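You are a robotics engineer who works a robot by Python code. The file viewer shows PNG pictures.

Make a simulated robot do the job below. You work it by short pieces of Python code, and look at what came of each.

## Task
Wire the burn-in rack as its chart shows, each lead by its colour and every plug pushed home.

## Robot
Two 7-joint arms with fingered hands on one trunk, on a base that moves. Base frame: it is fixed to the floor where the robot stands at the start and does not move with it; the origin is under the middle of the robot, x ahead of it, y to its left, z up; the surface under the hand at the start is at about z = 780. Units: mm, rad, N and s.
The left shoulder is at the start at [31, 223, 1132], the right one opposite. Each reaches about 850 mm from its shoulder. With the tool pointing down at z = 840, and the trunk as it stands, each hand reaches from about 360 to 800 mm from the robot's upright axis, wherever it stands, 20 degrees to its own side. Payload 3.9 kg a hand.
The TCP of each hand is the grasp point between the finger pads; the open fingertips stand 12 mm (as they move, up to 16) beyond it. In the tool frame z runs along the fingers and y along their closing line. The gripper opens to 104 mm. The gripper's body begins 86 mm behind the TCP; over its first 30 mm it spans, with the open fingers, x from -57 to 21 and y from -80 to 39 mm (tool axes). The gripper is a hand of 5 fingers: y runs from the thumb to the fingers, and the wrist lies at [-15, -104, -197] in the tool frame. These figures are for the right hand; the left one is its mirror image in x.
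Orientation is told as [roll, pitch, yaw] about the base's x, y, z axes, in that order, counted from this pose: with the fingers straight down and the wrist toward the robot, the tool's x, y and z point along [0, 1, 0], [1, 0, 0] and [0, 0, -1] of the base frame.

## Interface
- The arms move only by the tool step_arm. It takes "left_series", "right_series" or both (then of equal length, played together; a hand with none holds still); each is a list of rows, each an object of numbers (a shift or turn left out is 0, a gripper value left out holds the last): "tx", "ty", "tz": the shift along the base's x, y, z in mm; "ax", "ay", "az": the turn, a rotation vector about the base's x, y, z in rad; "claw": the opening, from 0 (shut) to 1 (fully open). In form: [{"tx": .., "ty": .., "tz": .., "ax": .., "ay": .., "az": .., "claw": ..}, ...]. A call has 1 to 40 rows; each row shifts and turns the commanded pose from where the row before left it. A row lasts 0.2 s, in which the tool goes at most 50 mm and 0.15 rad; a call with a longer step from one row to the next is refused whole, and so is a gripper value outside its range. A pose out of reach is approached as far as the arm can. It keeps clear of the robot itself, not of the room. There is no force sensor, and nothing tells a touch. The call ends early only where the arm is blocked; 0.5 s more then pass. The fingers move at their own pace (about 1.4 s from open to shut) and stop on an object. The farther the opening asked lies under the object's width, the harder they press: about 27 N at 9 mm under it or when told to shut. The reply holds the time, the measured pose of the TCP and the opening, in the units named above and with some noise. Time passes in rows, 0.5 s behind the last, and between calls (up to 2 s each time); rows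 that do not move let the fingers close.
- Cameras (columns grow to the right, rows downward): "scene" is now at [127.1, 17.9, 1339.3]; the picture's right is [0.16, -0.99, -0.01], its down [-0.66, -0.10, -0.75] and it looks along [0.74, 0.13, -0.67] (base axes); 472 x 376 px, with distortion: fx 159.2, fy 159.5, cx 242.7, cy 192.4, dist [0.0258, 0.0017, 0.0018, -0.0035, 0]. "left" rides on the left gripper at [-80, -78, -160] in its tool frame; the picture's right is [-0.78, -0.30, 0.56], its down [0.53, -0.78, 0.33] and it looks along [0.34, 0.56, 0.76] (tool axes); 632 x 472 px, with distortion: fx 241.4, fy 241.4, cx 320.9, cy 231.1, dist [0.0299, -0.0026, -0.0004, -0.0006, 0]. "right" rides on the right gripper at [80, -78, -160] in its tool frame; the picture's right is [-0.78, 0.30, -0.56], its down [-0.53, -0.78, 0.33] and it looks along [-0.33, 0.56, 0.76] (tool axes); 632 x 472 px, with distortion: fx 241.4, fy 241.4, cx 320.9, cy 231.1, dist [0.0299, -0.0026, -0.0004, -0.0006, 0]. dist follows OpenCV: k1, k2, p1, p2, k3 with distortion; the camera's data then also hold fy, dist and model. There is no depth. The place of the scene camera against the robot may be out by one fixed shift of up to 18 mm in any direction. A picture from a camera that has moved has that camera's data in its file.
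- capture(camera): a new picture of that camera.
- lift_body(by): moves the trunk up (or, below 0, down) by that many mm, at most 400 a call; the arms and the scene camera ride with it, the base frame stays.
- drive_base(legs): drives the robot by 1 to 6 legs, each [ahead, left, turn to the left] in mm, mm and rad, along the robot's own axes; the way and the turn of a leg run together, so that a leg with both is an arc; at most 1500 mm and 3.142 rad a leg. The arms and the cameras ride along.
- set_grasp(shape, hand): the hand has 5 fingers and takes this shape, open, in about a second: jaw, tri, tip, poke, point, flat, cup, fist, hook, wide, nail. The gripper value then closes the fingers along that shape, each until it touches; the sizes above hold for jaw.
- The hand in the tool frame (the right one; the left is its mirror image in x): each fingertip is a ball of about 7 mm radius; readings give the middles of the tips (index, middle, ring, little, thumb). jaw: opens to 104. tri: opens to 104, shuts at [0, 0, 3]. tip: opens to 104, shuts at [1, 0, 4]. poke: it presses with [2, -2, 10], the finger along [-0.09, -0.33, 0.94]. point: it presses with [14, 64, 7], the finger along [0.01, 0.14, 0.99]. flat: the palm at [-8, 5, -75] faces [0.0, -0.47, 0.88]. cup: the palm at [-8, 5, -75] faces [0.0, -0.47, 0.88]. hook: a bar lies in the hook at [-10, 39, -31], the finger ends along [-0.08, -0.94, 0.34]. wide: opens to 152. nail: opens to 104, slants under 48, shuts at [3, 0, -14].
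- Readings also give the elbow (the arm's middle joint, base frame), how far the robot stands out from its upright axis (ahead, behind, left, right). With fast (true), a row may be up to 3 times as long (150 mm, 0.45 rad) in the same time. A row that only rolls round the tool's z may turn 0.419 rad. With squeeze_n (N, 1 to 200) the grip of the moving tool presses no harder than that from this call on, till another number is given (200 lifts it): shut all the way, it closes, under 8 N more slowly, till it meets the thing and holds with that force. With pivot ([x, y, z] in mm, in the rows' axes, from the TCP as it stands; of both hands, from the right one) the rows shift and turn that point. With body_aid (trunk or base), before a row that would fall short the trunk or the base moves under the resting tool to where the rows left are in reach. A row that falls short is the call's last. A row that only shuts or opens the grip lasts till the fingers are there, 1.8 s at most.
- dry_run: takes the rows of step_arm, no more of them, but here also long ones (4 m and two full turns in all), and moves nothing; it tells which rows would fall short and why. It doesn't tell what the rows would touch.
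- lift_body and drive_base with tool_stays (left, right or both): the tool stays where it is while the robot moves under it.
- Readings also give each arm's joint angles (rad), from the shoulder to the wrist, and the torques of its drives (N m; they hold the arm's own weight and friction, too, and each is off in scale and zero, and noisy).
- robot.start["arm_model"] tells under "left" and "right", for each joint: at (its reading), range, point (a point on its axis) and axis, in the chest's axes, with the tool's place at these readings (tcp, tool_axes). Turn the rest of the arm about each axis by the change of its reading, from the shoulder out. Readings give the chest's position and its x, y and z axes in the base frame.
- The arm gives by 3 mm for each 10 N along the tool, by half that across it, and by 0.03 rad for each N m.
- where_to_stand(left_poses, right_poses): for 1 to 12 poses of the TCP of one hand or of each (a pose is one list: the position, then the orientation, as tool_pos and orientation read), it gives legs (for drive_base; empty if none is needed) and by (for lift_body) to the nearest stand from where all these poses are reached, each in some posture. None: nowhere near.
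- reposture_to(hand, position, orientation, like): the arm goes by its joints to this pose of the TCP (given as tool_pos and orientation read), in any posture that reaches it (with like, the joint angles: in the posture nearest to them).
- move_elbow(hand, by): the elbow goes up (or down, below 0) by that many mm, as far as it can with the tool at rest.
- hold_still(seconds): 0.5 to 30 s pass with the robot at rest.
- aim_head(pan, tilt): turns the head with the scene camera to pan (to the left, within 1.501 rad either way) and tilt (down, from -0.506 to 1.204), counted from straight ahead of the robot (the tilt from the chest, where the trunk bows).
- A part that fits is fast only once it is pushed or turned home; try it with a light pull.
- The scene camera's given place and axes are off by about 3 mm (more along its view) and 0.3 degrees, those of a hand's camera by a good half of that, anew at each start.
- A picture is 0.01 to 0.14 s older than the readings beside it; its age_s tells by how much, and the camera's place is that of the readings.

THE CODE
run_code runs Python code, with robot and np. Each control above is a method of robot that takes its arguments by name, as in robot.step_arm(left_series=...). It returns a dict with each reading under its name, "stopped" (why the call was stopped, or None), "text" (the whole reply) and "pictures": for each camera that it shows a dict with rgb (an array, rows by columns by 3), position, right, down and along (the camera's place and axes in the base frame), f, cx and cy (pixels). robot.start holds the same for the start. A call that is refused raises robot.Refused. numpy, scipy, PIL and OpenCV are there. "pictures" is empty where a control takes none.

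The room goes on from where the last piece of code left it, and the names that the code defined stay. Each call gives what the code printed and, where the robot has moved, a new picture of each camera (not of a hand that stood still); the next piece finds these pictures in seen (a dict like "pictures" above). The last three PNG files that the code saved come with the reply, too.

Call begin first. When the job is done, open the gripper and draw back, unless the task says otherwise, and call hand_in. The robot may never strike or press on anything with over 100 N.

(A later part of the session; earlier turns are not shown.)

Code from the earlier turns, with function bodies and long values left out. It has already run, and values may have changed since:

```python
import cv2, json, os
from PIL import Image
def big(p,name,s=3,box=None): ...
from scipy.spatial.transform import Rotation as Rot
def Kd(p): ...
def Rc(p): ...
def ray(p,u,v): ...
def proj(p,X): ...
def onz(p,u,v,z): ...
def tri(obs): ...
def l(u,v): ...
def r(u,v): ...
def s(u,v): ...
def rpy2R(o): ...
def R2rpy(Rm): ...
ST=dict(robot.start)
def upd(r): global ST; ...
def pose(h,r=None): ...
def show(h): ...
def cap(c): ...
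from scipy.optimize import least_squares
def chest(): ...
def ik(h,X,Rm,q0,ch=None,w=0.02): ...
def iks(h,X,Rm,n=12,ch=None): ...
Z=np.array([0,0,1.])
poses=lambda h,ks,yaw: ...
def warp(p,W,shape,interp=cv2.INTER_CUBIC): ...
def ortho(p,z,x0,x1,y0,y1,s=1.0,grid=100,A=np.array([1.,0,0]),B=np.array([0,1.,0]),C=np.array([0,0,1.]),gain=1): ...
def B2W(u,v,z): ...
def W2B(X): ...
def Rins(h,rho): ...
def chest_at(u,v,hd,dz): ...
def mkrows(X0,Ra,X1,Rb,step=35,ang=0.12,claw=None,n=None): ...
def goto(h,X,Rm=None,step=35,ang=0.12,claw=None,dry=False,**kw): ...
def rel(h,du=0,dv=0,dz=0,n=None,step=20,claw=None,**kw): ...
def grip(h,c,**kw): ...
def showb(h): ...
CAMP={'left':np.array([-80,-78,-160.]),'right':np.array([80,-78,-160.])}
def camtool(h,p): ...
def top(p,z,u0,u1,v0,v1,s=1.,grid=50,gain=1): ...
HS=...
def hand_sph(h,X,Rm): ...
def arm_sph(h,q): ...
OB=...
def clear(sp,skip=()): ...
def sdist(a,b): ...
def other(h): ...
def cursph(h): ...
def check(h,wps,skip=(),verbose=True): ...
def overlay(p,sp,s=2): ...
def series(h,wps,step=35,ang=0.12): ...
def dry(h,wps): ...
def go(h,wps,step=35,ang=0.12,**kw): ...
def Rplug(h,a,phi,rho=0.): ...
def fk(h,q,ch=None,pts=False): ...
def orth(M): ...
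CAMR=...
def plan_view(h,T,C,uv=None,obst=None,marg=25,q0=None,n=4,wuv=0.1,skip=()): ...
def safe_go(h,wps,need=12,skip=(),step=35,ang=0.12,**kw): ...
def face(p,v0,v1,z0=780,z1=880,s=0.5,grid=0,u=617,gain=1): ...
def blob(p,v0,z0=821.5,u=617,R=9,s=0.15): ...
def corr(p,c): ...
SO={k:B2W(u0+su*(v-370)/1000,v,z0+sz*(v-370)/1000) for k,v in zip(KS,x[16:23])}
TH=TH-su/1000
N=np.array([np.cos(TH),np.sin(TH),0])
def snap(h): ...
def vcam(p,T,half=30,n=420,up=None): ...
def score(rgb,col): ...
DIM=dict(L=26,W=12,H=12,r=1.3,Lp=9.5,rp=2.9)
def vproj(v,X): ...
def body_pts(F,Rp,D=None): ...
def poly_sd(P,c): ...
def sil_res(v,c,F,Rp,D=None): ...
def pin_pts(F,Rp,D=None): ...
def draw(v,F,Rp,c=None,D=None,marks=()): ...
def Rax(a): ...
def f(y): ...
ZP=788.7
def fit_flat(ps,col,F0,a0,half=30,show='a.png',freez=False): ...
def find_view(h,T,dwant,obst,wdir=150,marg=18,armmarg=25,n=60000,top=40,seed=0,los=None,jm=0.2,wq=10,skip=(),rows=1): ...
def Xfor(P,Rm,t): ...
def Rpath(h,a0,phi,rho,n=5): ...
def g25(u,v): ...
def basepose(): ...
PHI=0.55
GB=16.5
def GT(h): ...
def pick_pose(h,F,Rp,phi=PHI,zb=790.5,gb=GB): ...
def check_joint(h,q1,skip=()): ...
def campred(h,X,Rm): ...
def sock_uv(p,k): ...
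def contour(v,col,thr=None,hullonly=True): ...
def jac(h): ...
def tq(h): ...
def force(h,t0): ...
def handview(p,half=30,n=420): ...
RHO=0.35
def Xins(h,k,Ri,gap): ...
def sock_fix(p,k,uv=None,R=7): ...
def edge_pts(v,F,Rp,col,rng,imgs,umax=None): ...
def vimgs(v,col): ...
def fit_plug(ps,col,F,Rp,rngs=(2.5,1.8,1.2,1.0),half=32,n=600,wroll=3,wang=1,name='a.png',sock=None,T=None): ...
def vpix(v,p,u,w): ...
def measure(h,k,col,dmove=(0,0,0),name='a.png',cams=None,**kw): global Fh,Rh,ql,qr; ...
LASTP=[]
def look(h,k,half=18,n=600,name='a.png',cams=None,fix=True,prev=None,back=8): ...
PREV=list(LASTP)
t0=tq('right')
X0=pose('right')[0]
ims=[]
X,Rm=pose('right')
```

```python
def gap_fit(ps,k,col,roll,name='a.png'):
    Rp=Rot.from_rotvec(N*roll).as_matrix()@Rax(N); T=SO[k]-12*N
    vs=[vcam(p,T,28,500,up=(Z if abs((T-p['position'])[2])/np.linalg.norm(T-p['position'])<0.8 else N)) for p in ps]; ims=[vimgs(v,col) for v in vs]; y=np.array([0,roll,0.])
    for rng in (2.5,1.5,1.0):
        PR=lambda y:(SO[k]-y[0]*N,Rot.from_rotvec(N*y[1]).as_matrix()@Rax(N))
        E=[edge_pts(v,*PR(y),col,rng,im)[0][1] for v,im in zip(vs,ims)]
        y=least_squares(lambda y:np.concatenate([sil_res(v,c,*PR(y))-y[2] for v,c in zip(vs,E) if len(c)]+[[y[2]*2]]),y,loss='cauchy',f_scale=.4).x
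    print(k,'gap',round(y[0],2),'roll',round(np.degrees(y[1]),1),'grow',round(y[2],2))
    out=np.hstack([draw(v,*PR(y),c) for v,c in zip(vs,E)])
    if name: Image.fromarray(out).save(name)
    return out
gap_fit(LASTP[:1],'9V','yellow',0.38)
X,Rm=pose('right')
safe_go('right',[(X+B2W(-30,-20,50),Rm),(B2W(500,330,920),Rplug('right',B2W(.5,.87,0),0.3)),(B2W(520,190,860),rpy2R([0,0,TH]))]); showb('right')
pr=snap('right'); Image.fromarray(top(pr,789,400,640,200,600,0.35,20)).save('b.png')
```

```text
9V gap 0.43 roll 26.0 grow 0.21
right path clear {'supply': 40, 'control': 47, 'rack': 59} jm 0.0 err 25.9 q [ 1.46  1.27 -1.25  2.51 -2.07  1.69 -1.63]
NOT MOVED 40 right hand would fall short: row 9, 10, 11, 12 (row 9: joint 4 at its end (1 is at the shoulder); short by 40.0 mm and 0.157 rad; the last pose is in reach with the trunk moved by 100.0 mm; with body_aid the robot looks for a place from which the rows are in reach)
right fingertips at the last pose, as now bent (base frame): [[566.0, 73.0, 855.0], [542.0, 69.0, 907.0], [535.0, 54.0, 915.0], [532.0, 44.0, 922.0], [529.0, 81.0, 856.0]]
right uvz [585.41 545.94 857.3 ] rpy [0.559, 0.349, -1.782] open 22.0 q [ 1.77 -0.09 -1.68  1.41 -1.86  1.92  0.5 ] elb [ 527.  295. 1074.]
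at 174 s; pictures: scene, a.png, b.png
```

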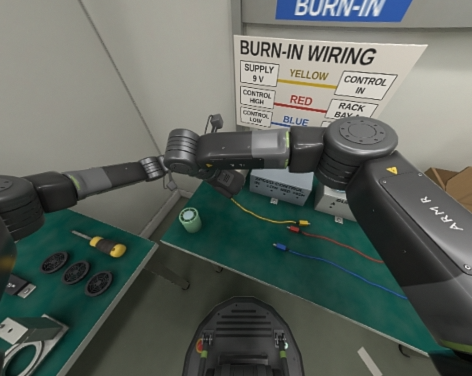

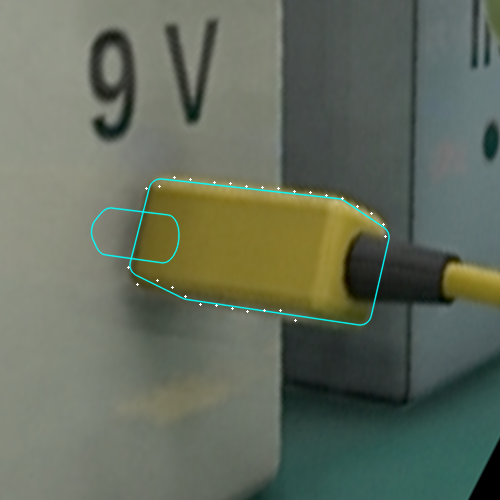

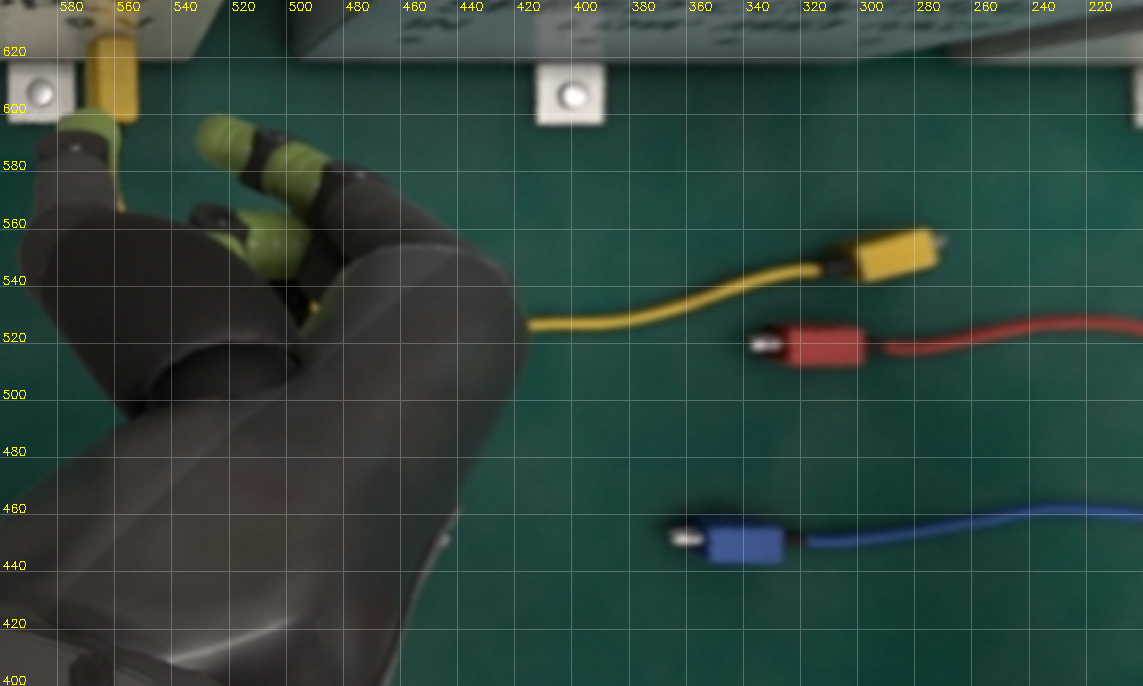

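```python
Fy2,Ry2=fit_flat([pr],'yellow',B2W(554,275,ZP),B2W(np.cos(-1.33),np.sin(-1.33),0))
import contextlib
@contextlib.contextmanager
def fake(u,v,hd):
    old=(ST['chest position'],ST['chest axes']); b,h0=basepose(); Rz=Rot.from_euler('z',TH+hd-h0).as_matrix(); cp,cR=chest()
    ST['chest position']=list(B2W(u,v,0)+Rz@(cp-b)); ST['chest axes']=(Rz@cR).T.tolist()
    try: yield
    finally: ST['chest position'],ST['chest axes']=old
QI=[1.8,0.2,-1.9,1.6,-1.8,1.6,0.4]; QP=[1.4,0.6,-1.6,2.1,-2.5,1.2,-1.2]
for st in [(95,260,0.0),(95,280,0.15)]:
    with fake(*st):
        Xp,Rp_=pick_pose('left',Fy2,Ry2); print(st,'pick',ik('left',Xp,Rp_,QP))
        Ri=Rplug('left',N,PHI,RHO); qs=[ik('left',Xins('left','IN',Ri,g),Ri,QI) for g in (30,0,-10)]; print(qs[1])
        obst=np.vstack([arm_sph('left',q[0]) for q in qs])
        vr=find_view('right',SO['IN']-30*N,(-0.35,-0.85,0.35),obst,los=np.zeros((0,4)),rows=4,top=300,n=300000,wq=0,marg=18,wdir=200,jm=0.15)
```

```text
yellow front [553.91 277.55 788.7 ] dir deg -75.7 med res 0.15
(95, 260, 0.0) pick (array([ 1.38,  0.71, -1.61,  2.26, -2.74,  1.28, -1.  ]), np.float64(0.01788793572935856), np.float64(0.00018276438491652338), np.float64(0.12092527567106126))
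(array([ 1.88,  0.79, -1.95,  2.16, -2.12,  1.56,  0.13]), np.float64(0.00965767758764139), np.float64(7.603184556976516e-05), np.float64(0.355436116089078))
right view cam [504. 260. 897.] dir [-0.36 -0.87  0.32] D 238 uv 70 327 tcp [429. 433. 847.] rpy [-1.18  0.85  3.01] q [ 1.35  0.32 -1.45  2.   -1.67  0.88  0.64]
right view cam [499. 260. 908.] dir [-0.37 -0.85  0.36] D 243 uv 81 303 tcp [430. 430. 842.] rpy [-1.09  0.98  3.09] q [ 1.37  0.31 -1.48  2.05 -1.83  0.92  0.69]
right view cam [506. 286. 925.] dir [-0.37 -0.81  0.46] D 226 uv 81 98 tcp [405. 439. 857.] rpy [-2.02  1.5   2.58] q [ 1.16  0.36 -1.39  2.1  -1.95  0.84 -0.04]
right view cam [502. 246. 913.] dir [-0.34 -0.87  0.36] D 257 uv 105 400 tcp [431. 403. 822.] rpy [-0.82  0.77 -3.05] q [ 1.48  0.29 -1.54  1.99 -1.61  1.03  0.79]
(95, 280, 0.15) pick (array([ 1.49,  0.46, -1.71,  2.11, -2.69,  1.21, -0.98]), np.float64(0.01250677637981919), np.float64(0.00015102440074673865), np.float64(0.17726219191963644))
(array([ 1.91,  0.51, -1.97,  2.01, -2.06,  1.49,  0.13]), np.float64(0.0052319337857527565), np.float64(5.4665903163342656e-05), np.float64(0.5030295497231916))
right view cam [504. 260. 897.] dir [-0.36 -0.87  0.32] D 238 uv 70 327 tcp [429. 433. 847.] rpy [-1.18  0.85  3.01] q [ 1.26  0.54 -1.37  2.17 -1.76  0.91  0.72]
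right view cam [499. 260. 908.] dir [-0.37 -0.85  0.36] D 243 uv 81 303 tcp [430. 430. 842.] rpy [-1.09  0.98  3.09] q [ 1.28  0.53 -1.4   2.22 -1.91  0.96  0.76]
right view cam [506. 286. 925.] dir [-0.37 -0.81  0.46] D 226 uv 81 98 tcp [405. 439. 857.] rpy [-2.02  1.5   2.58] q [ 1.01  0.57 -1.24  2.26 -2.03  0.9   0.01]
right view cam [502. 246. 913.] dir [-0.34 -0.87  0.36] D 257 uv 105 400 tcp [431. 403. 822.] rpy [-0.82  0.77 -3.05] q [ 1.43  0.52 -1.49  2.16 -1.68  1.05  0.88]
at 174 s; pictures: a.png
```

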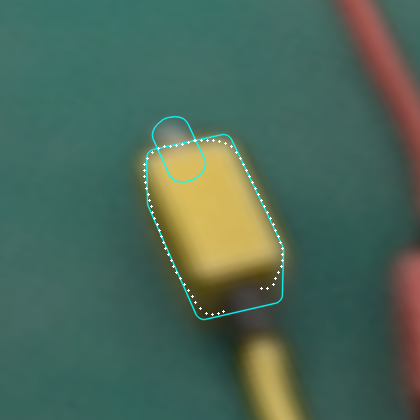

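```python
X,Rm=pose('right')
safe_go('right',[(X+B2W(-30,-20,60),Rm),(B2W(550,400,950),Rplug('right',B2W(.6,.8,0),0.3)),(B2W(570,300,970),rpy2R([0,0,TH+0.1]))]); showb('right')
X,Rm=pose('left')
safe_go('left',[(X+B2W(-20,80,60),Rm),(X+B2W(-60,80,150),Rm)]); showb('left')
Xn=B2W(530,660,980); Rn=rpy2R([0,0,TH+0.25]); qn,e1,e2,m=ik('left',Xn,Rn,[1.7,1.0,-1.6,2.0,-2.0,1.4,-1.8]); print(qn,e1,m)
if check_joint('left',qn)>40:
    upd(robot.reposture_to(hand='left',position=Xn.tolist(),orientation=R2rpy(Rn).tolist(),like=qn.tolist())); showb('left')
```

```text
right path clear {'supply': 41, 'control': 48} jm 0.18 err 0.0 q [ 2.24  0.9  -1.72  2.33 -1.81  1.6  -1.49]
right uvz [569.34 300.71 970.4 ] rpy [-0.005, 0.0, -0.111] open 22.0 q [ 2.42  0.86 -1.91  2.33 -1.76  1.48 -1.46] elb [ 492.  -24. 1201.]
left path clear {'table': 49, 'supply': 36, 'ltable': 52} jm 0.27 err 0.0 q [ 1.98  0.99 -2.11  1.38 -2.6  -0.71 -2.1 ]
left uvz [637.5  752.81 980.  ] rpy [0.152, -0.906, -0.97] open 23.7 q [ 1.96  0.99 -2.08  1.38 -2.63 -0.7  -2.08] elb [ 178.  867. 1098.]
[ 2.06  0.88 -1.59  2.02 -1.84  1.37 -2.06] 0.002694435276044418 0.49371958870025834
joint path {}
left uvz [529.83 659.26 980.5 ] rpy [-0.003, -0.001, 0.036] open 23.7 q [ 2.02  0.88 -1.55  2.02 -1.85  1.39 -2.06] elb [ 203.  854. 1130.]
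at 184 s; pictures: scene, right, left
```

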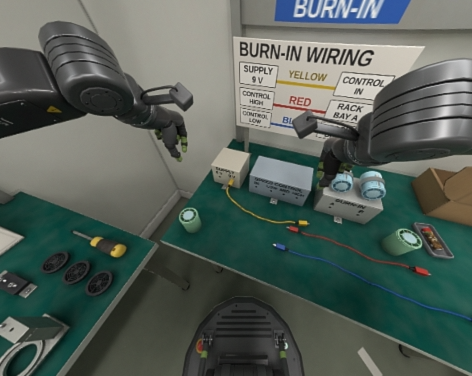

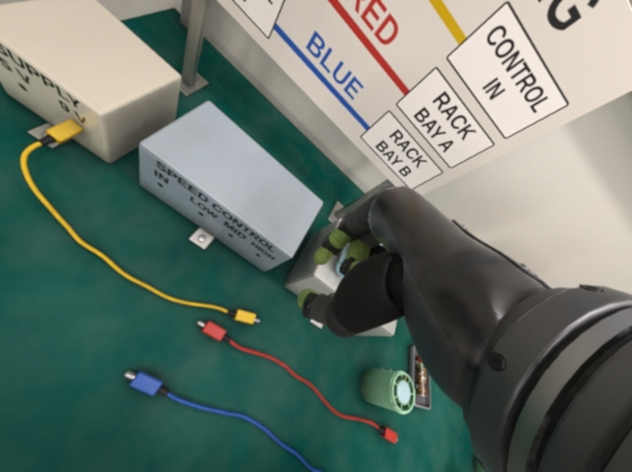

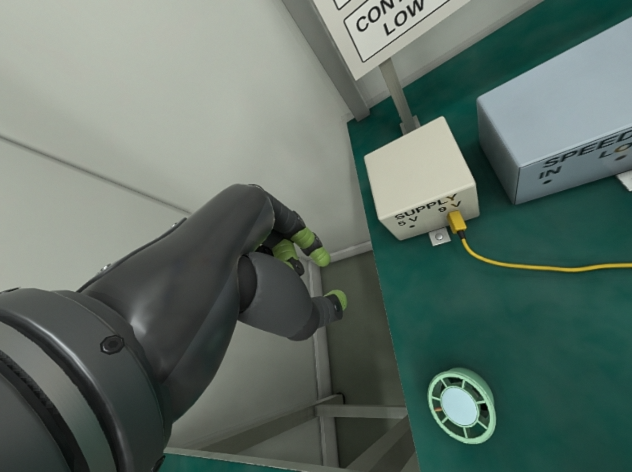

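```python
def drive_to(u,v,hd):
    b,h0=basepose(); d=B2W(u,v,0)-b; Rz=Rot.from_euler('z',-(TH+hd)).as_matrix(); dl=Rz@d
    upd(robot.drive_base(legs=[[0,0,float(TH+hd-h0)],[float(dl[0]),float(dl[1]),0]]))
    b,h0=basepose(); print('base',W2B(b),round(h0-TH,3))
drive_to(95,278,0.12); showb('left'); showb('right')
OB['yplug1']=([583,552,810],[622,570,830])
safe_go('right',[(B2W(520,60,960),pose('right')[1])])
Xp,Rp_=pick_pose('left',Fy2,Ry2)
print({k:round(v,1) for k,v in clear(hand_sph('left',Xp,Rp_)).items() if v<40})
grip('left',0.2,squeeze_n=200)
safe_go('left',[(B2W(530,400,920),Rp_),(Xp+[0,0,16],Rp_)],need=8); showb('left')
pl=snap('left'); Fy2,Ry2=fit_flat([pl],'yellow',Fy2,Ry2[:,0])
```

```text
base [ 95.36 280.77   0.  ] 0.121
left uvz [581.31 510.47 979.1 ] rpy [-0.004, 0.002, -0.191] open 23.7 q [ 2.02  0.88 -1.55  2.02 -1.85  1.39 -2.07] elb [ 305.  771. 1131.]
right uvz [536.76 152.7  969.3 ] rpy [-0.008, 0.0, -0.339] open 22.0 q [ 2.41  0.85 -1.92  2.33 -1.77  1.48 -1.45] elb [ 385. -149. 1206.]
right path clear {} jm 0.07 err 0.0 q [ 2.08  1.25 -1.54  2.44 -1.86  1.63 -1.75]
{'table': np.float64(0.7), 'control': np.float64(29.8)}
left path clear {'table': 17, 'control': 30, 'rack': 57} jm 0.15 err 0.0 q [ 1.52  0.51 -1.69  2.16 -2.65  1.23 -0.98]
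left uvz [549.54 297.15 807.5 ] rpy [-0.546, -0.004, 0.035] open 19.7 q [ 1.49  0.51 -1.67  2.16 -2.65  1.25 -1.  ] elb [391. 683. 993.]
yellow front [555.69 276.69 788.7 ] dir deg -73.8 med res 0.21
at 191 s; pictures: scene, right, left, a.png
```

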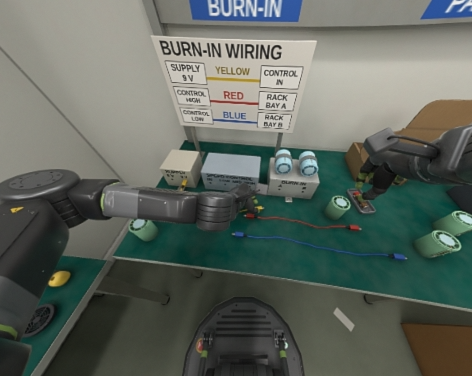

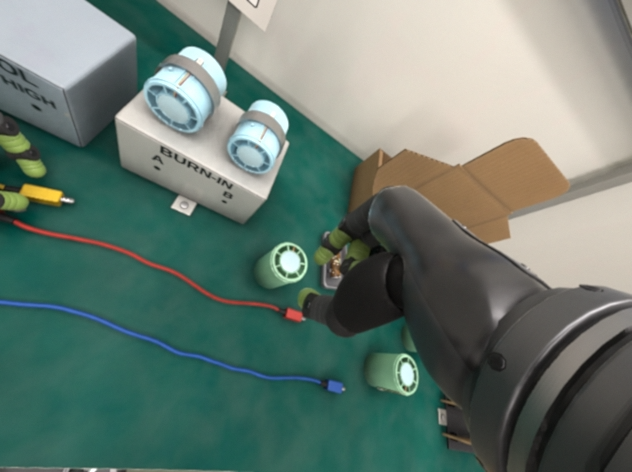

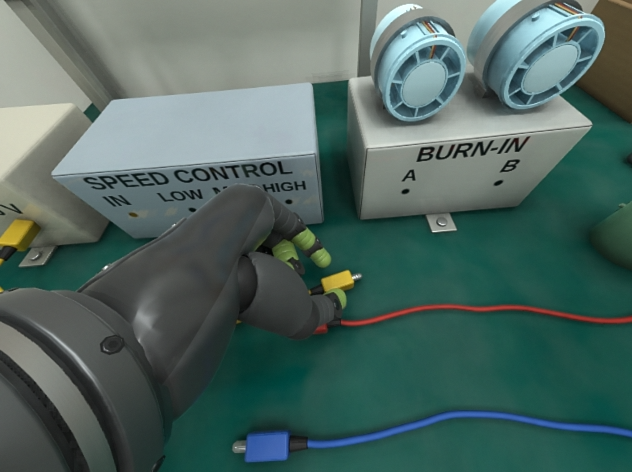

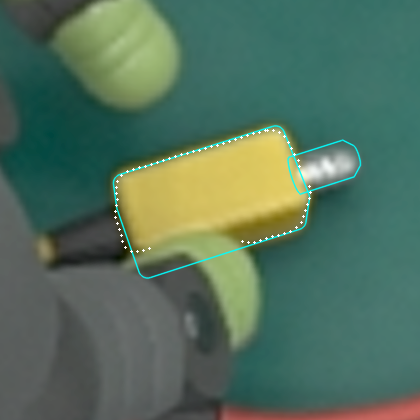

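```python
def descend(h,F,Rp,col,gb=GB,phi=PHI):
    Xp,Rm=pick_pose(h,F,Rp,phi=phi,gb=gb)
    go(h,[(Xp+[0,0,9],Rm)],step=6); rel(h,dz=-5,n=2); t0=tq(h); rel(h,dz=-1.5,n=1); t0=(t0+tq(h))/2
    for i in range(9):
        rel(h,dz=-1,n=1); f_=force(h,t0); e=W2B(pose(h)[0]-Xp); print(i,e,f_)
        if f_[2]<-3.2 or e[2]<-3.5: break
    rel(h,dz=1.8,n=1); p=snap(h); F2,R2=fit_flat([p],col,F,Rp[:,0])
    X,Rm=pose(h); g=(X+Rm@GT(h)-F2)@R2; print('grip point in plug frame',g); return F2,R2
def close_lift(h):
    p0=snap(h); grip(h,0.0,squeeze_n=12); grip(h,0.0,squeeze_n=200); rel(h,n=3); p1=snap(h)
    rel(h,dz=12,n=3); p2=snap(h); print(ST[h+'_opening'],ST[h+'_fingertips'][0],ST[h+'_fingertips'][4])
    Image.fromarray(np.hstack([handview(p)['rgb'] for p in (p0,p1,p2)])).save('b.png'); return p2
Fy2,Ry2=descend('left',Fy2,Ry2,'yellow')
```

```text
0 [-1.08  0.01  3.16] [-0.45  0.82  1.42]
1 [-0.61  0.21  1.26] [-0.57  0.7   0.19]
2 [-0.78  0.07  1.66] [ 0.06  0.07 -0.2 ]
3 [-0.71  0.19  1.66] [-0.83  0.64  0.88]
4 [-1.36 -1.08 -0.54] [-0.04 -0.91 -0.63]
5 [-1.47 -1.   -0.84] [-0.45 -0.42 -4.16]
yellow front [555.91 275.82 788.7 ] dir deg -76.6 med res 0.26
grip point in plug frame [-16.94  -2.58   0.98]
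at 196 s; pictures: scene, left, a.png
```

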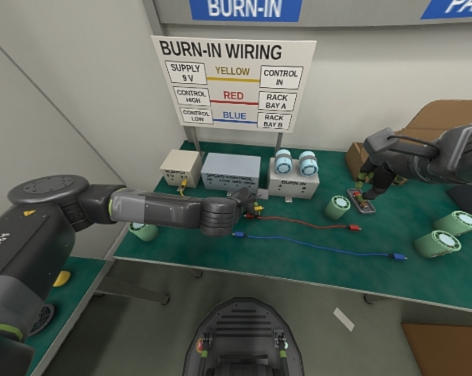

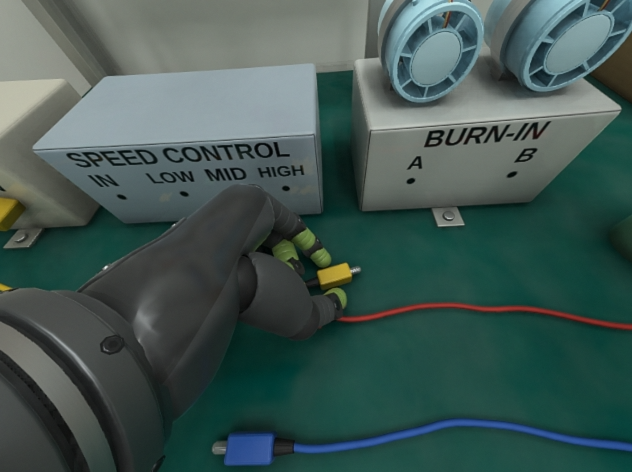

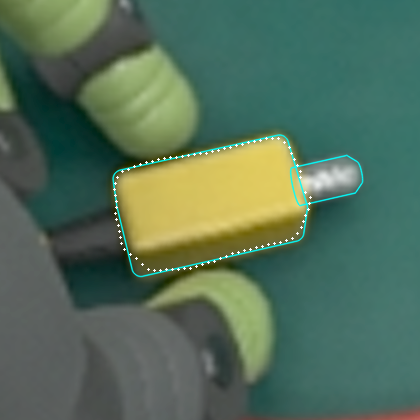

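```python
rel('left',du=2.0,dv=0.5,dz=0.3,n=1)
pgr=close_lift('left'); showb('left')
```

```text
6.5 [-1.2, 10.2, 3.7] [-3.1, -11.9, 1.7]
left uvz [551.02 295.02 804.8 ] rpy [-0.555, 0.002, 0.071] open 6.5 q [ 1.47  0.5  -1.67  2.15 -2.68  1.28 -0.97] elb [394. 681. 988.]
at 201 s; pictures: scene, left, b.png
```

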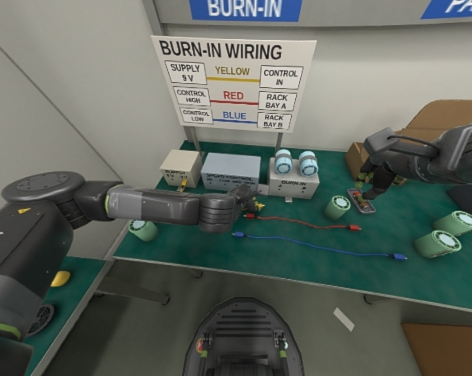

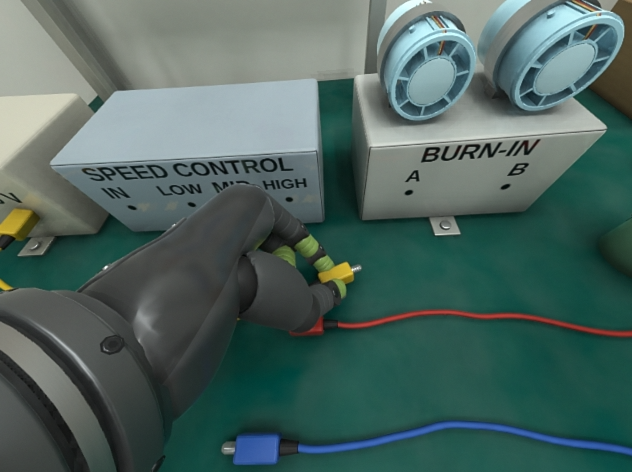

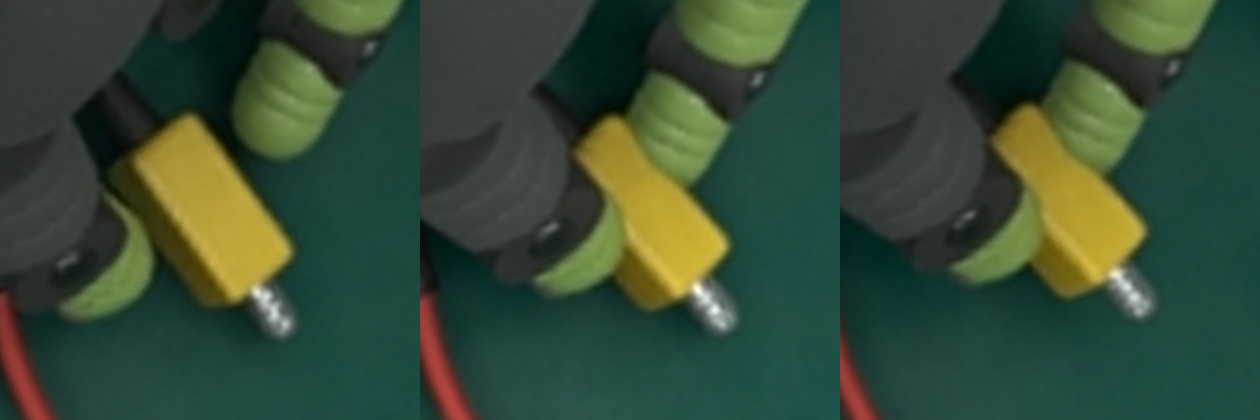

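```python
Ri=Rplug('left',N,PHI,RHO); Rs=Rpath('left',Ry2[:,0],PHI,RHO,4)
wps=[(pose('left')[0]+[0,0,18],pose('left')[1]),(B2W(530,330,828),Rs[1]),(B2W(520,390,828),Rs[2]),(B2W(530,450,826),Ri),(Xins('left','IN',Ri,30),Ri)]
if safe_go('left',wps,need=10,step=12,ang=0.07):
    showb('left'); pl=snap('left')
    Image.fromarray(np.hstack([handview(pgr)['rgb'],handview(pl)['rgb']])).save('a.png')
obst=np.vstack([arm_sph('left',ik('left',Xins('left','IN',Ri,g),Ri,ST['left_joint angles'])[0]) for g in (0,-10)]+[cursph('left')])
vr=find_view('right',SO['IN']-28*N,(-0.35,-0.87,0.3),obst,los=np.zeros((0,4)),rows=6,top=300,n=400000,wq=0,marg=20,wdir=200,jm=0.2)
for X,Rm,q in vr: print(proj(campred('right',X,Rm),[SO['IN'],SO['IN']-50*N]).round().tolist())
```

```text
left path clear {'table': 26, 'control': 29, 'rack': 56, 'yplug1': 44} jm 0.2 err 0.0 q [ 1.92  0.58 -1.99  2.14 -2.08  1.52  0.21]
left uvz [562.53 469.07 823.2 ] rpy [-0.546, 0.347, 1.357] open 5.0 q [ 1.67  0.64 -1.71  2.15 -2.19  1.73  0.08] elb [ 373.  720. 1047.]
right view cam [526. 273. 867.] dir [-0.31 -0.92  0.22] D 211 uv 82 397 tcp [442. 447. 839.] rpy [-1.22  0.59  2.98] q [ 1.24  0.46 -1.35  1.94 -1.42  0.9   0.55]
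right view cam [521. 271. 871.] dir [-0.33 -0.91  0.24] D 216 uv 103 396 tcp [446. 448. 836.] rpy [-1.16  0.59  2.95] q [ 1.26  0.44 -1.37  1.95 -1.49  0.89  0.67]
right view cam [516. 258. 871.] dir [-0.33 -0.92  0.22] D 229 uv 83 389 tcp [438. 436. 851.] rpy [-1.25  0.56  2.93] q [ 1.22  0.5  -1.32  2.   -1.42  0.88  0.59]
right view cam [534. 263. 860.] dir [-0.27 -0.95  0.18] D 217 uv 71 392 tcp [439. 433. 840.] rpy [-1.29  0.62  3.  ] q [ 1.2   0.5  -1.32  1.95 -1.34  0.91  0.38]
right view cam [529. 256. 873.] dir [-0.28 -0.93  0.23] D 228 uv 95 413 tcp [442. 430. 856.] rpy [-1.2   0.43  2.98] q [ 1.26  0.5  -1.32  1.92 -1.22  0.95  0.54]
right view cam [565. 289. 889.] dir [-0.14 -0.93  0.35] D 194 uv 80 371 tcp [452. 437. 832.] rpy [-1.05  0.69 -2.99] q [ 1.39  0.41 -1.44  1.82 -1.28  1.05  0.31]
[[-7.0, 452.0], [123.0, 373.0]]
[[26.0, 447.0], [140.0, 374.0]]
[[3.0, 440.0], [119.0, 367.0]]
[[-24.0, 446.0], [112.0, 370.0]]
[[17.0, 476.0], [128.0, 386.0]]
[[-25.0, 416.0], [127.0, 353.0]]
at 207 s; pictures: scene, left, a.png
```

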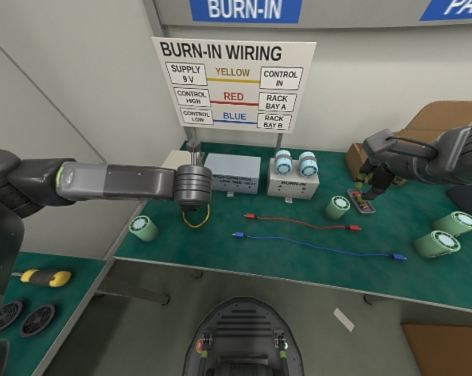

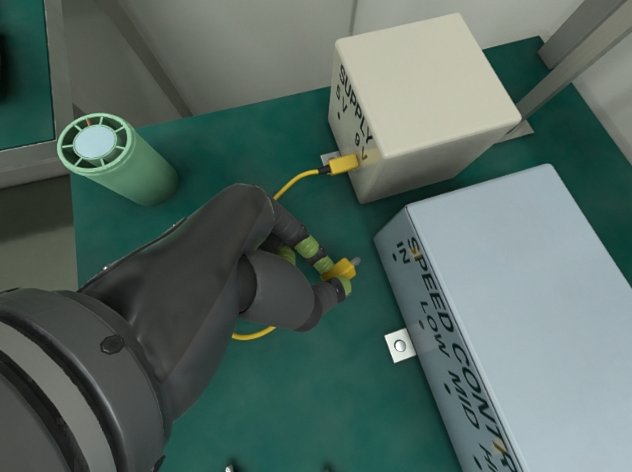

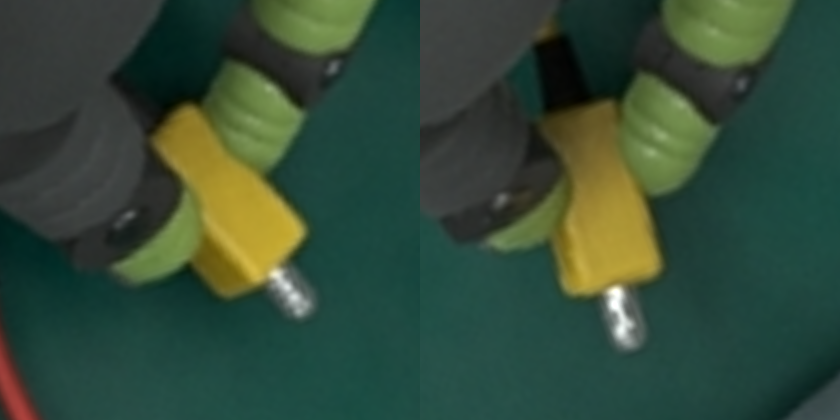

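```python
pl2=snap('left'); print(ST['left_opening'],ST['left_fingertips'])
ims=[cv2.resize(p['rgb'][230:320,290:380],None,fx=5,fy=5,interpolation=cv2.INTER_CUBIC) for p in (pgr,pl,pl2)]
Image.fromarray(np.hstack(ims)).save('a.png')
Image.fromarray(np.hstack([handview(p)['rgb'] for p in (pgr,pl,pl2)])).save('b.png')
```

```text
5.0 [[-2.6, 8.3, 3.5], [7.6, -3.7, -58.6], [24.6, -5.2, -65.6], [36.5, -6.2, -70.0], [7.7, -10.0, 1.8]]
at 207 s; pictures: a.png, b.png
```

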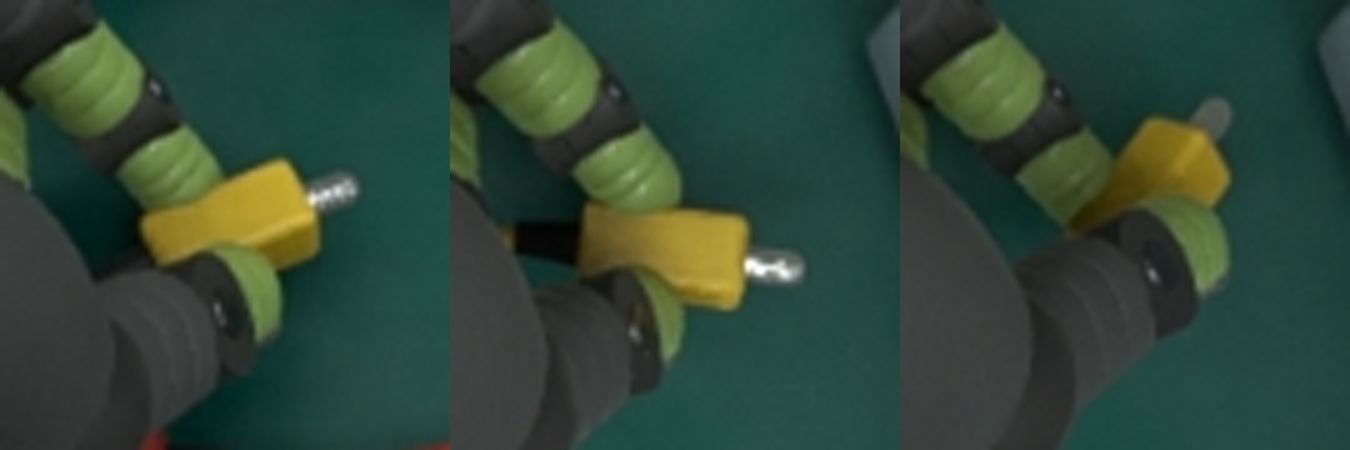

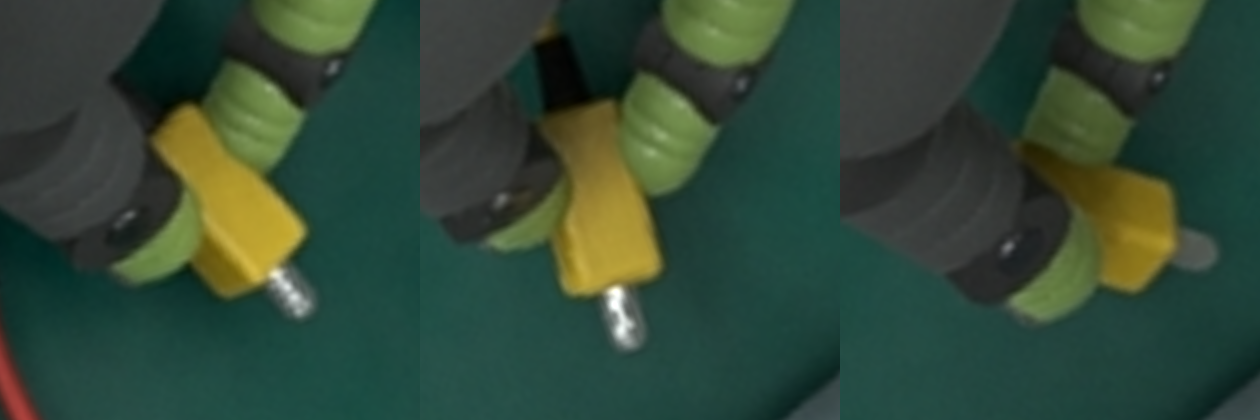

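```python
ims=[]
upd(robot.step_arm(left_series=[{'claw':0.0},{},{}],squeeze_n=10))
for i in range(6):
    upd(robot.step_arm(left_series=[{}])); p=snap('left'); print(ST['clock'],ST['left_opening'],ST['left_fingertips'][0],ST['left_fingertips'][4]); ims.append(handview(p,n=300)['rgb'])
Image.fromarray(np.hstack(ims)).save('a.png')
```

```text
208.8 7.4 [-0.3, 10.4, 5.2] [0.3, -13.0, 3.4]
209.1 7.3 [-0.3, 10.4, 5.2] [0.3, -13.0, 3.4]
209.4 7.3 [-0.3, 10.4, 5.2] [0.3, -13.0, 3.4]
209.7 7.3 [-0.3, 10.4, 5.2] [0.3, -13.0, 3.4]
210.0 7.3 [-0.3, 10.4, 5.2] [0.3, -13.0, 3.4]
210.3 7.3 [-0.3, 10.4, 5.2] [0.3, -13.0, 3.4]
at 210 s; pictures: scene, a.png
```

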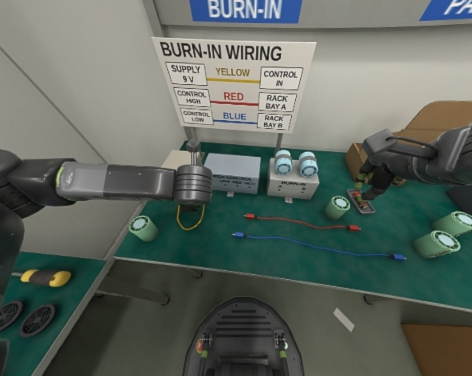

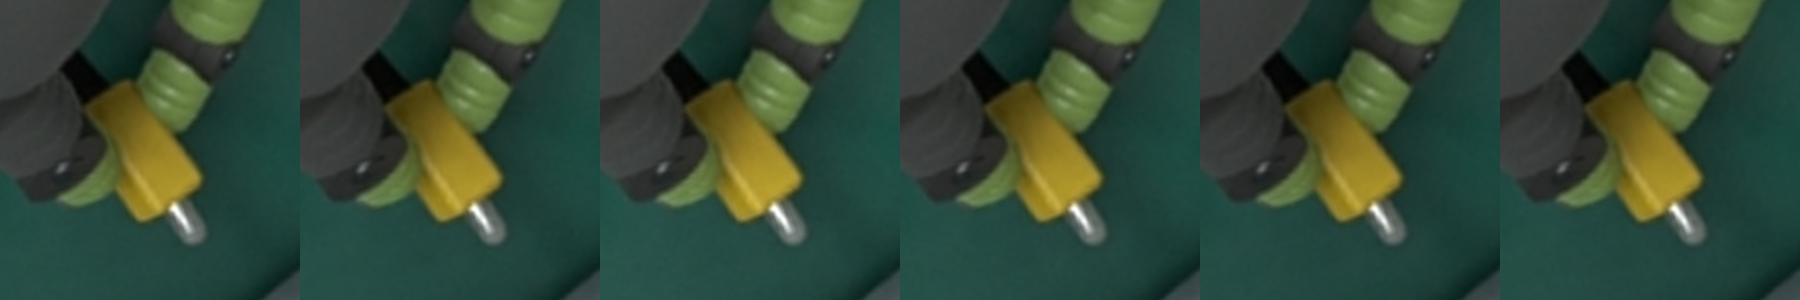

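```python
def find_view(h,k,dwant,obst,wdir=200,marg=20,armmarg=25,n=400000,top=300,seed=0,jm=0.2,wq=0,skip=(),rows=5,T=None,pts=None,Q0s=None):
    if T is None: T=SO[k]-15*N; pts=[SO[k]+4*N,SO[k]-48*N]
    rs=np.random.RandomState(seed); dwant=B2W(*dwant); dwant/=np.linalg.norm(dwant)
    d=dwant+rs.normal(0,.2,(n,3)); d/=np.linalg.norm(d,axis=1)[:,None]; D=rs.uniform(110,320,n); C=T+d*D[:,None]
    uu=rs.uniform(50,480,n); vv=rs.uniform(45,425,n); ok=(uu<265)|(vv<145)
    if h=='left': uu=642-uu
    rc=np.c_[(uu-321)/241,(vv-231)/241,np.ones(n)]; cs=1/np.linalg.norm(rc,axis=1); rc*=cs[:,None]
    rt=rc@CAMR[h].T; ax=np.cross(rt,-d); an=np.arctan2(np.linalg.norm(ax,axis=1),(rt*-d).sum(1)); ax/=np.linalg.norm(ax,axis=1)[:,None]
    Rm=(Rot.from_rotvec(-d*rs.uniform(-np.pi,np.pi,n)[:,None])*Rot.from_rotvec(ax*an[:,None])).as_matrix()
    X=C-Rm@CAMP[h]; ok&=(Rm[:,2,2]<0.1)&(X[:,2]>800)
    for P in pts or []:
        c=np.einsum('nij,ni->nj',Rm@CAMR[h],P-C); x_,y_=c[:,0]/c[:,2],c[:,1]/c[:,2]; k_=1+0.03*(x_*x_+y_*y_); a=321+241*x_*k_; b=231+241*y_*k_
        ok&=(a>35)&(a<597)&(b>35)&(b<437); a=a if h=='right' else 642-a; ok&=(a<280)|(b<160)
    X,Rm,C,D,d,cs,uu,vv=[a[ok] for a in (X,Rm,C,D,d,cs,uu,vv)]
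    c=HS[:,:3].copy(); c[:,0]*=(1 if h=='right' else -1); Wd=np.einsum('nij,kj->nki',Rm,c)+X[:,None]; B=W2B(Wd); ok=np.ones(len(X),bool)
    for k_,(a,b) in OB.items():
        if k_ in skip: continue
        e=np.maximum(np.array(a)-B,B-np.array(b)); ok&=((np.linalg.norm(np.maximum(e,0),axis=2)-HS[:,3]).min(1)>marg)
    X,Rm,C,D,d,cs,uu,vv,Wd=[a[ok] for a in (X,Rm,C,D,d,cs,uu,vv,Wd)]; ok=np.ones(len(X),bool)
    for o in obst: ok&=((np.linalg.norm(Wd-o[:3],axis=2)-HS[:,3]-o[3]).min(1)>armmarg)
    X,Rm,C,D,d,cs,uu,vv=[a[ok] for a in (X,Rm,C,D,d,cs,uu,vv)]
    Xc,Rcur=pose(h); qc=np.array(ST[h+'_joint angles']); rot=Rot.from_matrix(Rm@Rcur.T).magnitude()
    sc=D*cs**0.8+wdir*np.arccos(np.clip(d@dwant,-1,1))+wq*rot; res=[]
    sh=fk(h,qc,pts=True)[2][1]; wr=X+Rm@np.array([-15 if h=='right' else 15,-104,-197.]); rr=np.linalg.norm(wr-sh,axis=1); sc=sc+1e4*((rr>610)|(rr<270))
    for i in np.argsort(sc)[:top]:
        for Q0 in Q0s or [[1.6,0.4,-1.7,1.9,-1.9,1.2,-0.6]]:
            q,e1,e2,m=ik(h,X[i],Rm[i],Q0)
            if e1>1 or e2>.01 or m<jm: continue
            sp=arm_sph(h,q)
            if sdist(sp,obst)<armmarg or min(clear(sp,skip).values())<marg-3: continue
            print(len(res),h,'cam',W2B(C[i]).round(),'dir',W2B(d[i]),'D',round(D[i]),'uv',round(uu[i]),round(vv[i]),'tcp',W2B(X[i]).round(),'rpy',R2rpy(Rm[i]),'q',q,'elb',W2B(fk(h,q,pts=True)[2][3]).round())
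            res.append((X[i],Rm[i],q)); break
        if len(res)>=rows: break
    return res
OB['yloop']=([440,455,780],[585,575,815])
vr=find_view('right','IN',(-0.35,-0.87,0.3),obst,n=800000,rows=8)
```

```text
0 right cam [547. 299. 862.] dir [-0.32 -0.92  0.22] D 183 uv 147 124 tcp [671. 425. 944.] rpy [-1.44 -0.38  1.85] q [ 1.04  0.46 -1.08  1.76  0.52 -0.12 -0.72] elb [431. -37. 885.]
1 right cam [531. 266. 881.] dir [-0.33 -0.9   0.27] D 223 uv 76 115 tcp [646. 387. 983.] rpy [-1.55 -0.43  1.93] q [ 1.    0.58 -1.01  1.91  0.44 -0.04 -0.62] elb [414. -74. 886.]
2 right cam [554. 283. 877.] dir [-0.26 -0.92  0.28] D 200 uv 141 107 tcp [676. 415. 954.] rpy [-1.42 -0.35  1.87] q [ 1.15  0.52 -1.15  1.77  0.65 -0.11 -0.76] elb [443. -53. 914.]
3 right cam [529. 256. 877.] dir [-0.33 -0.91  0.24] D 233 uv 93 393 tcp [451. 432. 846.] rpy [-1.18  0.58  2.96] q [ 1.26  0.5  -1.34  1.96 -1.41  0.91  0.6 ] elb [460. -42. 939.]
4 right cam [537. 262. 868.] dir [-0.31 -0.93  0.21] D 222 uv 59 166 tcp [631. 391. 981.] rpy [-1.61 -0.5   2.13] q [ 0.97  0.58 -0.99  1.82 -0.17  0.24  0.05] elb [409. -74. 879.]
5 right cam [533. 256. 874.] dir [-0.32 -0.92  0.23] D 231 uv 72 154 tcp [638. 383. 979.] rpy [-1.55 -0.5   2.04] q [ 1.01  0.62 -1.04  1.86  0.01  0.14 -0.08] elb [412. -85. 893.]
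6 right cam [527. 246. 891.] dir [-0.32 -0.9   0.29] D 246 uv 79 114 tcp [640. 370. 991.] rpy [-1.54 -0.4   1.94] q [ 1.04  0.65 -1.04  1.95  0.52 -0.04 -0.65] elb [413. -95. 903.]
7 right cam [532. 286. 868.] dir [-0.36 -0.9   0.24] D 202 uv 223 98 tcp [675. 403. 929.] rpy [-1.39 -0.14  1.66] q [ 1.03  0.45 -1.05  1.88  0.26 -0.49 -0.64] elb [428. -34. 880.]
at 210 s; pictures: none, as the robot has not moved
```

```python
OB['m2hi']=([480,-60,780],[640,110,895])
vr=find_view('right','IN',(-0.42,-0.77,0.47),obst,n=800000,rows=8,wq=25,jm=0.25)
```

```text
0 right cam [469. 292. 986.] dir [-0.49 -0.63  0.6 ] D 278 uv 102 64 tcp [549. 245. 815.] rpy [ 0.17  0.01 -0.14] q [ 1.67  0.74 -1.74  2.25 -2.38  1.34 -1.38] elb [ 454. -110. 1050.]
1 right cam [527. 338. 955.] dir [-0.39 -0.64  0.66] D 203 uv 154 107 tcp [709. 396. 916.] rpy [-0.8  -0.18  1.2 ] q [ 1.96  0.34 -1.95  1.7  -2.6   0.65 -2.55] elb [ 492.    8. 1133.]
2 right cam [521. 306. 946.] dir [-0.38 -0.73  0.57] D 221 uv 162 259 tcp [668. 431. 914.] rpy [-0.5  -0.66  1.36] q [ 1.57  0.52 -1.6   1.67 -2.57  0.14 -2.66] elb [ 482.  -45. 1021.]
at 210 s; pictures: none, as the robot has not moved
```

```python
def los(C,P,sp):
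    d=C-P; D=np.linalg.norm(d); d=d/D; t=np.clip((sp[:,:3]-P)@d,0,D); return (np.linalg.norm(P+d*t[:,None]-sp[:,:3],axis=1)-sp[:,3]).min()
sp=hand_sph('left',Xins('left','IN',Ri,3),Ri)
for X,Rm,q in vr: print([round(los(X+Rm@CAMP['right'],SO['IN']-g*N,sp)) for g in (0,5,10)])
Xv,Rv,qv=vr[0]
if safe_go('right',[(B2W(530,230,930),Rv),(Xv,Rv)]):
    showb('right'); pr=snap('right'); pl=snap('left'); T=SO['IN']-30*N
    va,vb=vcam(pr,T,45,700),vcam(pl,T,45,700,up=N); Image.fromarray(np.hstack([va['rgb'],vb['rgb']])).save('a.png')
```

```text
[8, 4, 1]
[11, 8, 4]
[13, 10, 6]
right path clear {'table': 21, 'control': 50, 'rack': 22, 'fans': 37, 'm2hi': 44, 'arm': 48} jm 0.08 err 0.0 q [ 1.67  0.74 -1.74  2.25 -2.38  1.34 -1.38]
go miss right [-1.01  1.59  2.4 ] 0.005
right uvz [547.9  246.98 816.9 ] rpy [0.17, 0.013, -0.137] open 21.9 q [ 1.94  0.67 -2.05  2.25 -2.35  1.17 -1.2 ] elb [ 461.  -89. 1122.]
at 213 s; pictures: scene, right, a.png
```

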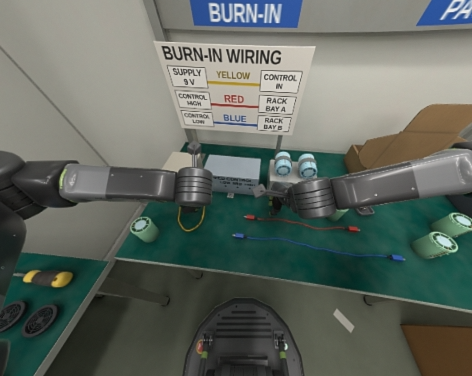

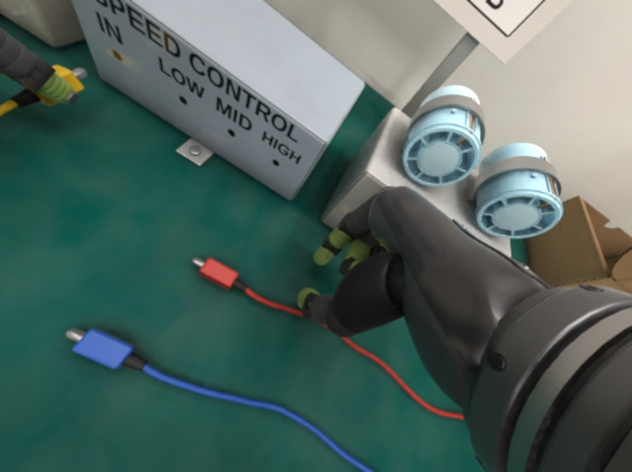

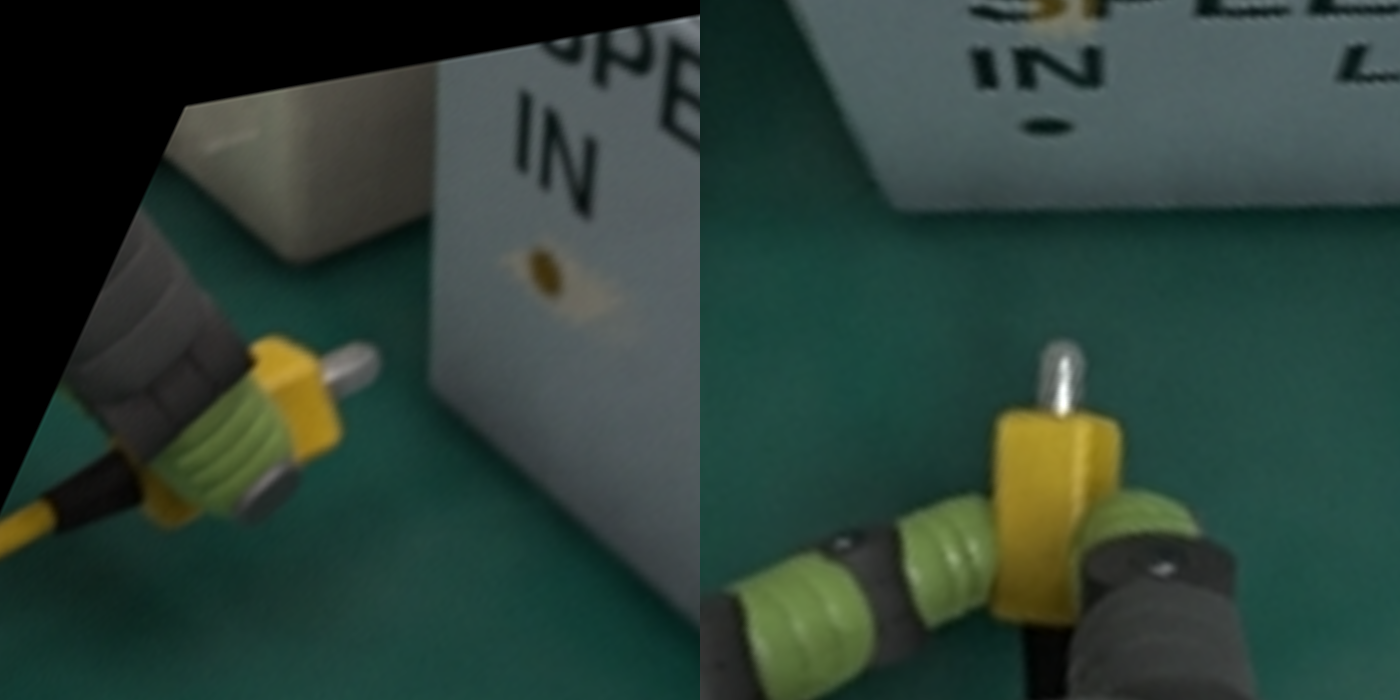

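```python
DIM.update(W=12.7,H=12.2)
ql,qr=sock_fix(pl,'IN'),sock_fix(pr,'IN')
print(vpix(va,pr,546,274),proj(qr,SO['IN']),vpix(vb,pl,347,126),proj(ql,SO['IN']))
tip0,e=tri([(qr,*vpix(va,pr,374,358)),(ql,*vpix(vb,pl,363,343))]); print(W2B(tip0-SO['IN']),e)
Rp0=Rot.from_rotvec(-N*RHO).as_matrix()@Rax(N)
Fh,Rh=fit_plug([qr,ql],'yellow',tip0-9.5*N,Rp0,sock='IN',wroll=1,wang=.5,half=36)
```

```text
[116.92  55.3 ] [116.72  55.05] [394.87 257.41] [394.77 257.34]
[-29.58  -2.11   0.12] [0.06 0.06]
tip-socket u,v,z [-29.75  -2.02   0.34] front [-39.18  -1.64  -0.66] yaw,pitch,roll deg [ -2.3   6.  -18.8] n [[34, 34], [37, 36]] fix [1.8, 0.5]
at 213 s; pictures: a.png
```

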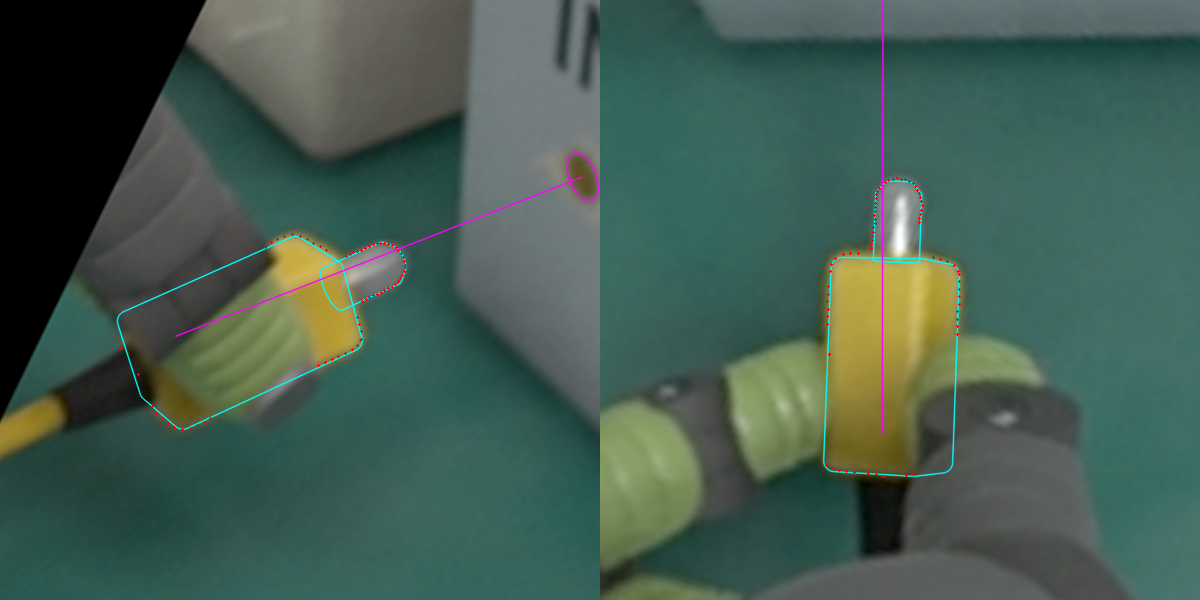

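```python
def align(h,k,gap,rot=True,gain=1.,step=4):
    global Fh,Rh
    a=Rh[:,0]; rv=np.cross(a,N)*gain if rot else np.zeros(3); Rr=Rot.from_rotvec(rv).as_matrix(); tip=Fh+DIM['Lp']*a; tgt=SO[k]-gap*N
    X,Rm=pose(h); G=tip-26*a   # rotate about the tip, TCP taken from the plug itself
    Xn=tgt+Rr@(G-tip); d=Xn-G
    upd(robot.step_arm(**{h+'_series':mkrows(np.zeros(3),np.eye(3),d,Rr,step,0.03)}))
    Rh=Rr@Rh; Fh=tgt-DIM['Lp']*Rh[:,0]; print('moved',W2B(d),'turn',np.degrees(W2B(rv)).round(1))
align('left','IN',10)
e=measure('left','IN','yellow',wang=.5); showb('left')
```

```text
moved [19.58  0.97  2.39] turn [0.  6.  2.3]
tip-socket u,v,z [-13.88  -1.62   1.6 ] front [-23.38  -1.71   1.8 ] yaw,pitch,roll deg [  0.5  -1.2 -23.1] n [[19, 21], [40, 40]] fix [1.7, 4.0]
left uvz [580.65 470.43 826.9 ] rpy [-0.434, 0.346, 1.442] open 7.8 q [ 1.67  0.59 -1.67  1.99 -2.06  1.73 -0.  ] elb [ 383.  707. 1054.]
at 214 s; pictures: scene, left, a.png
```

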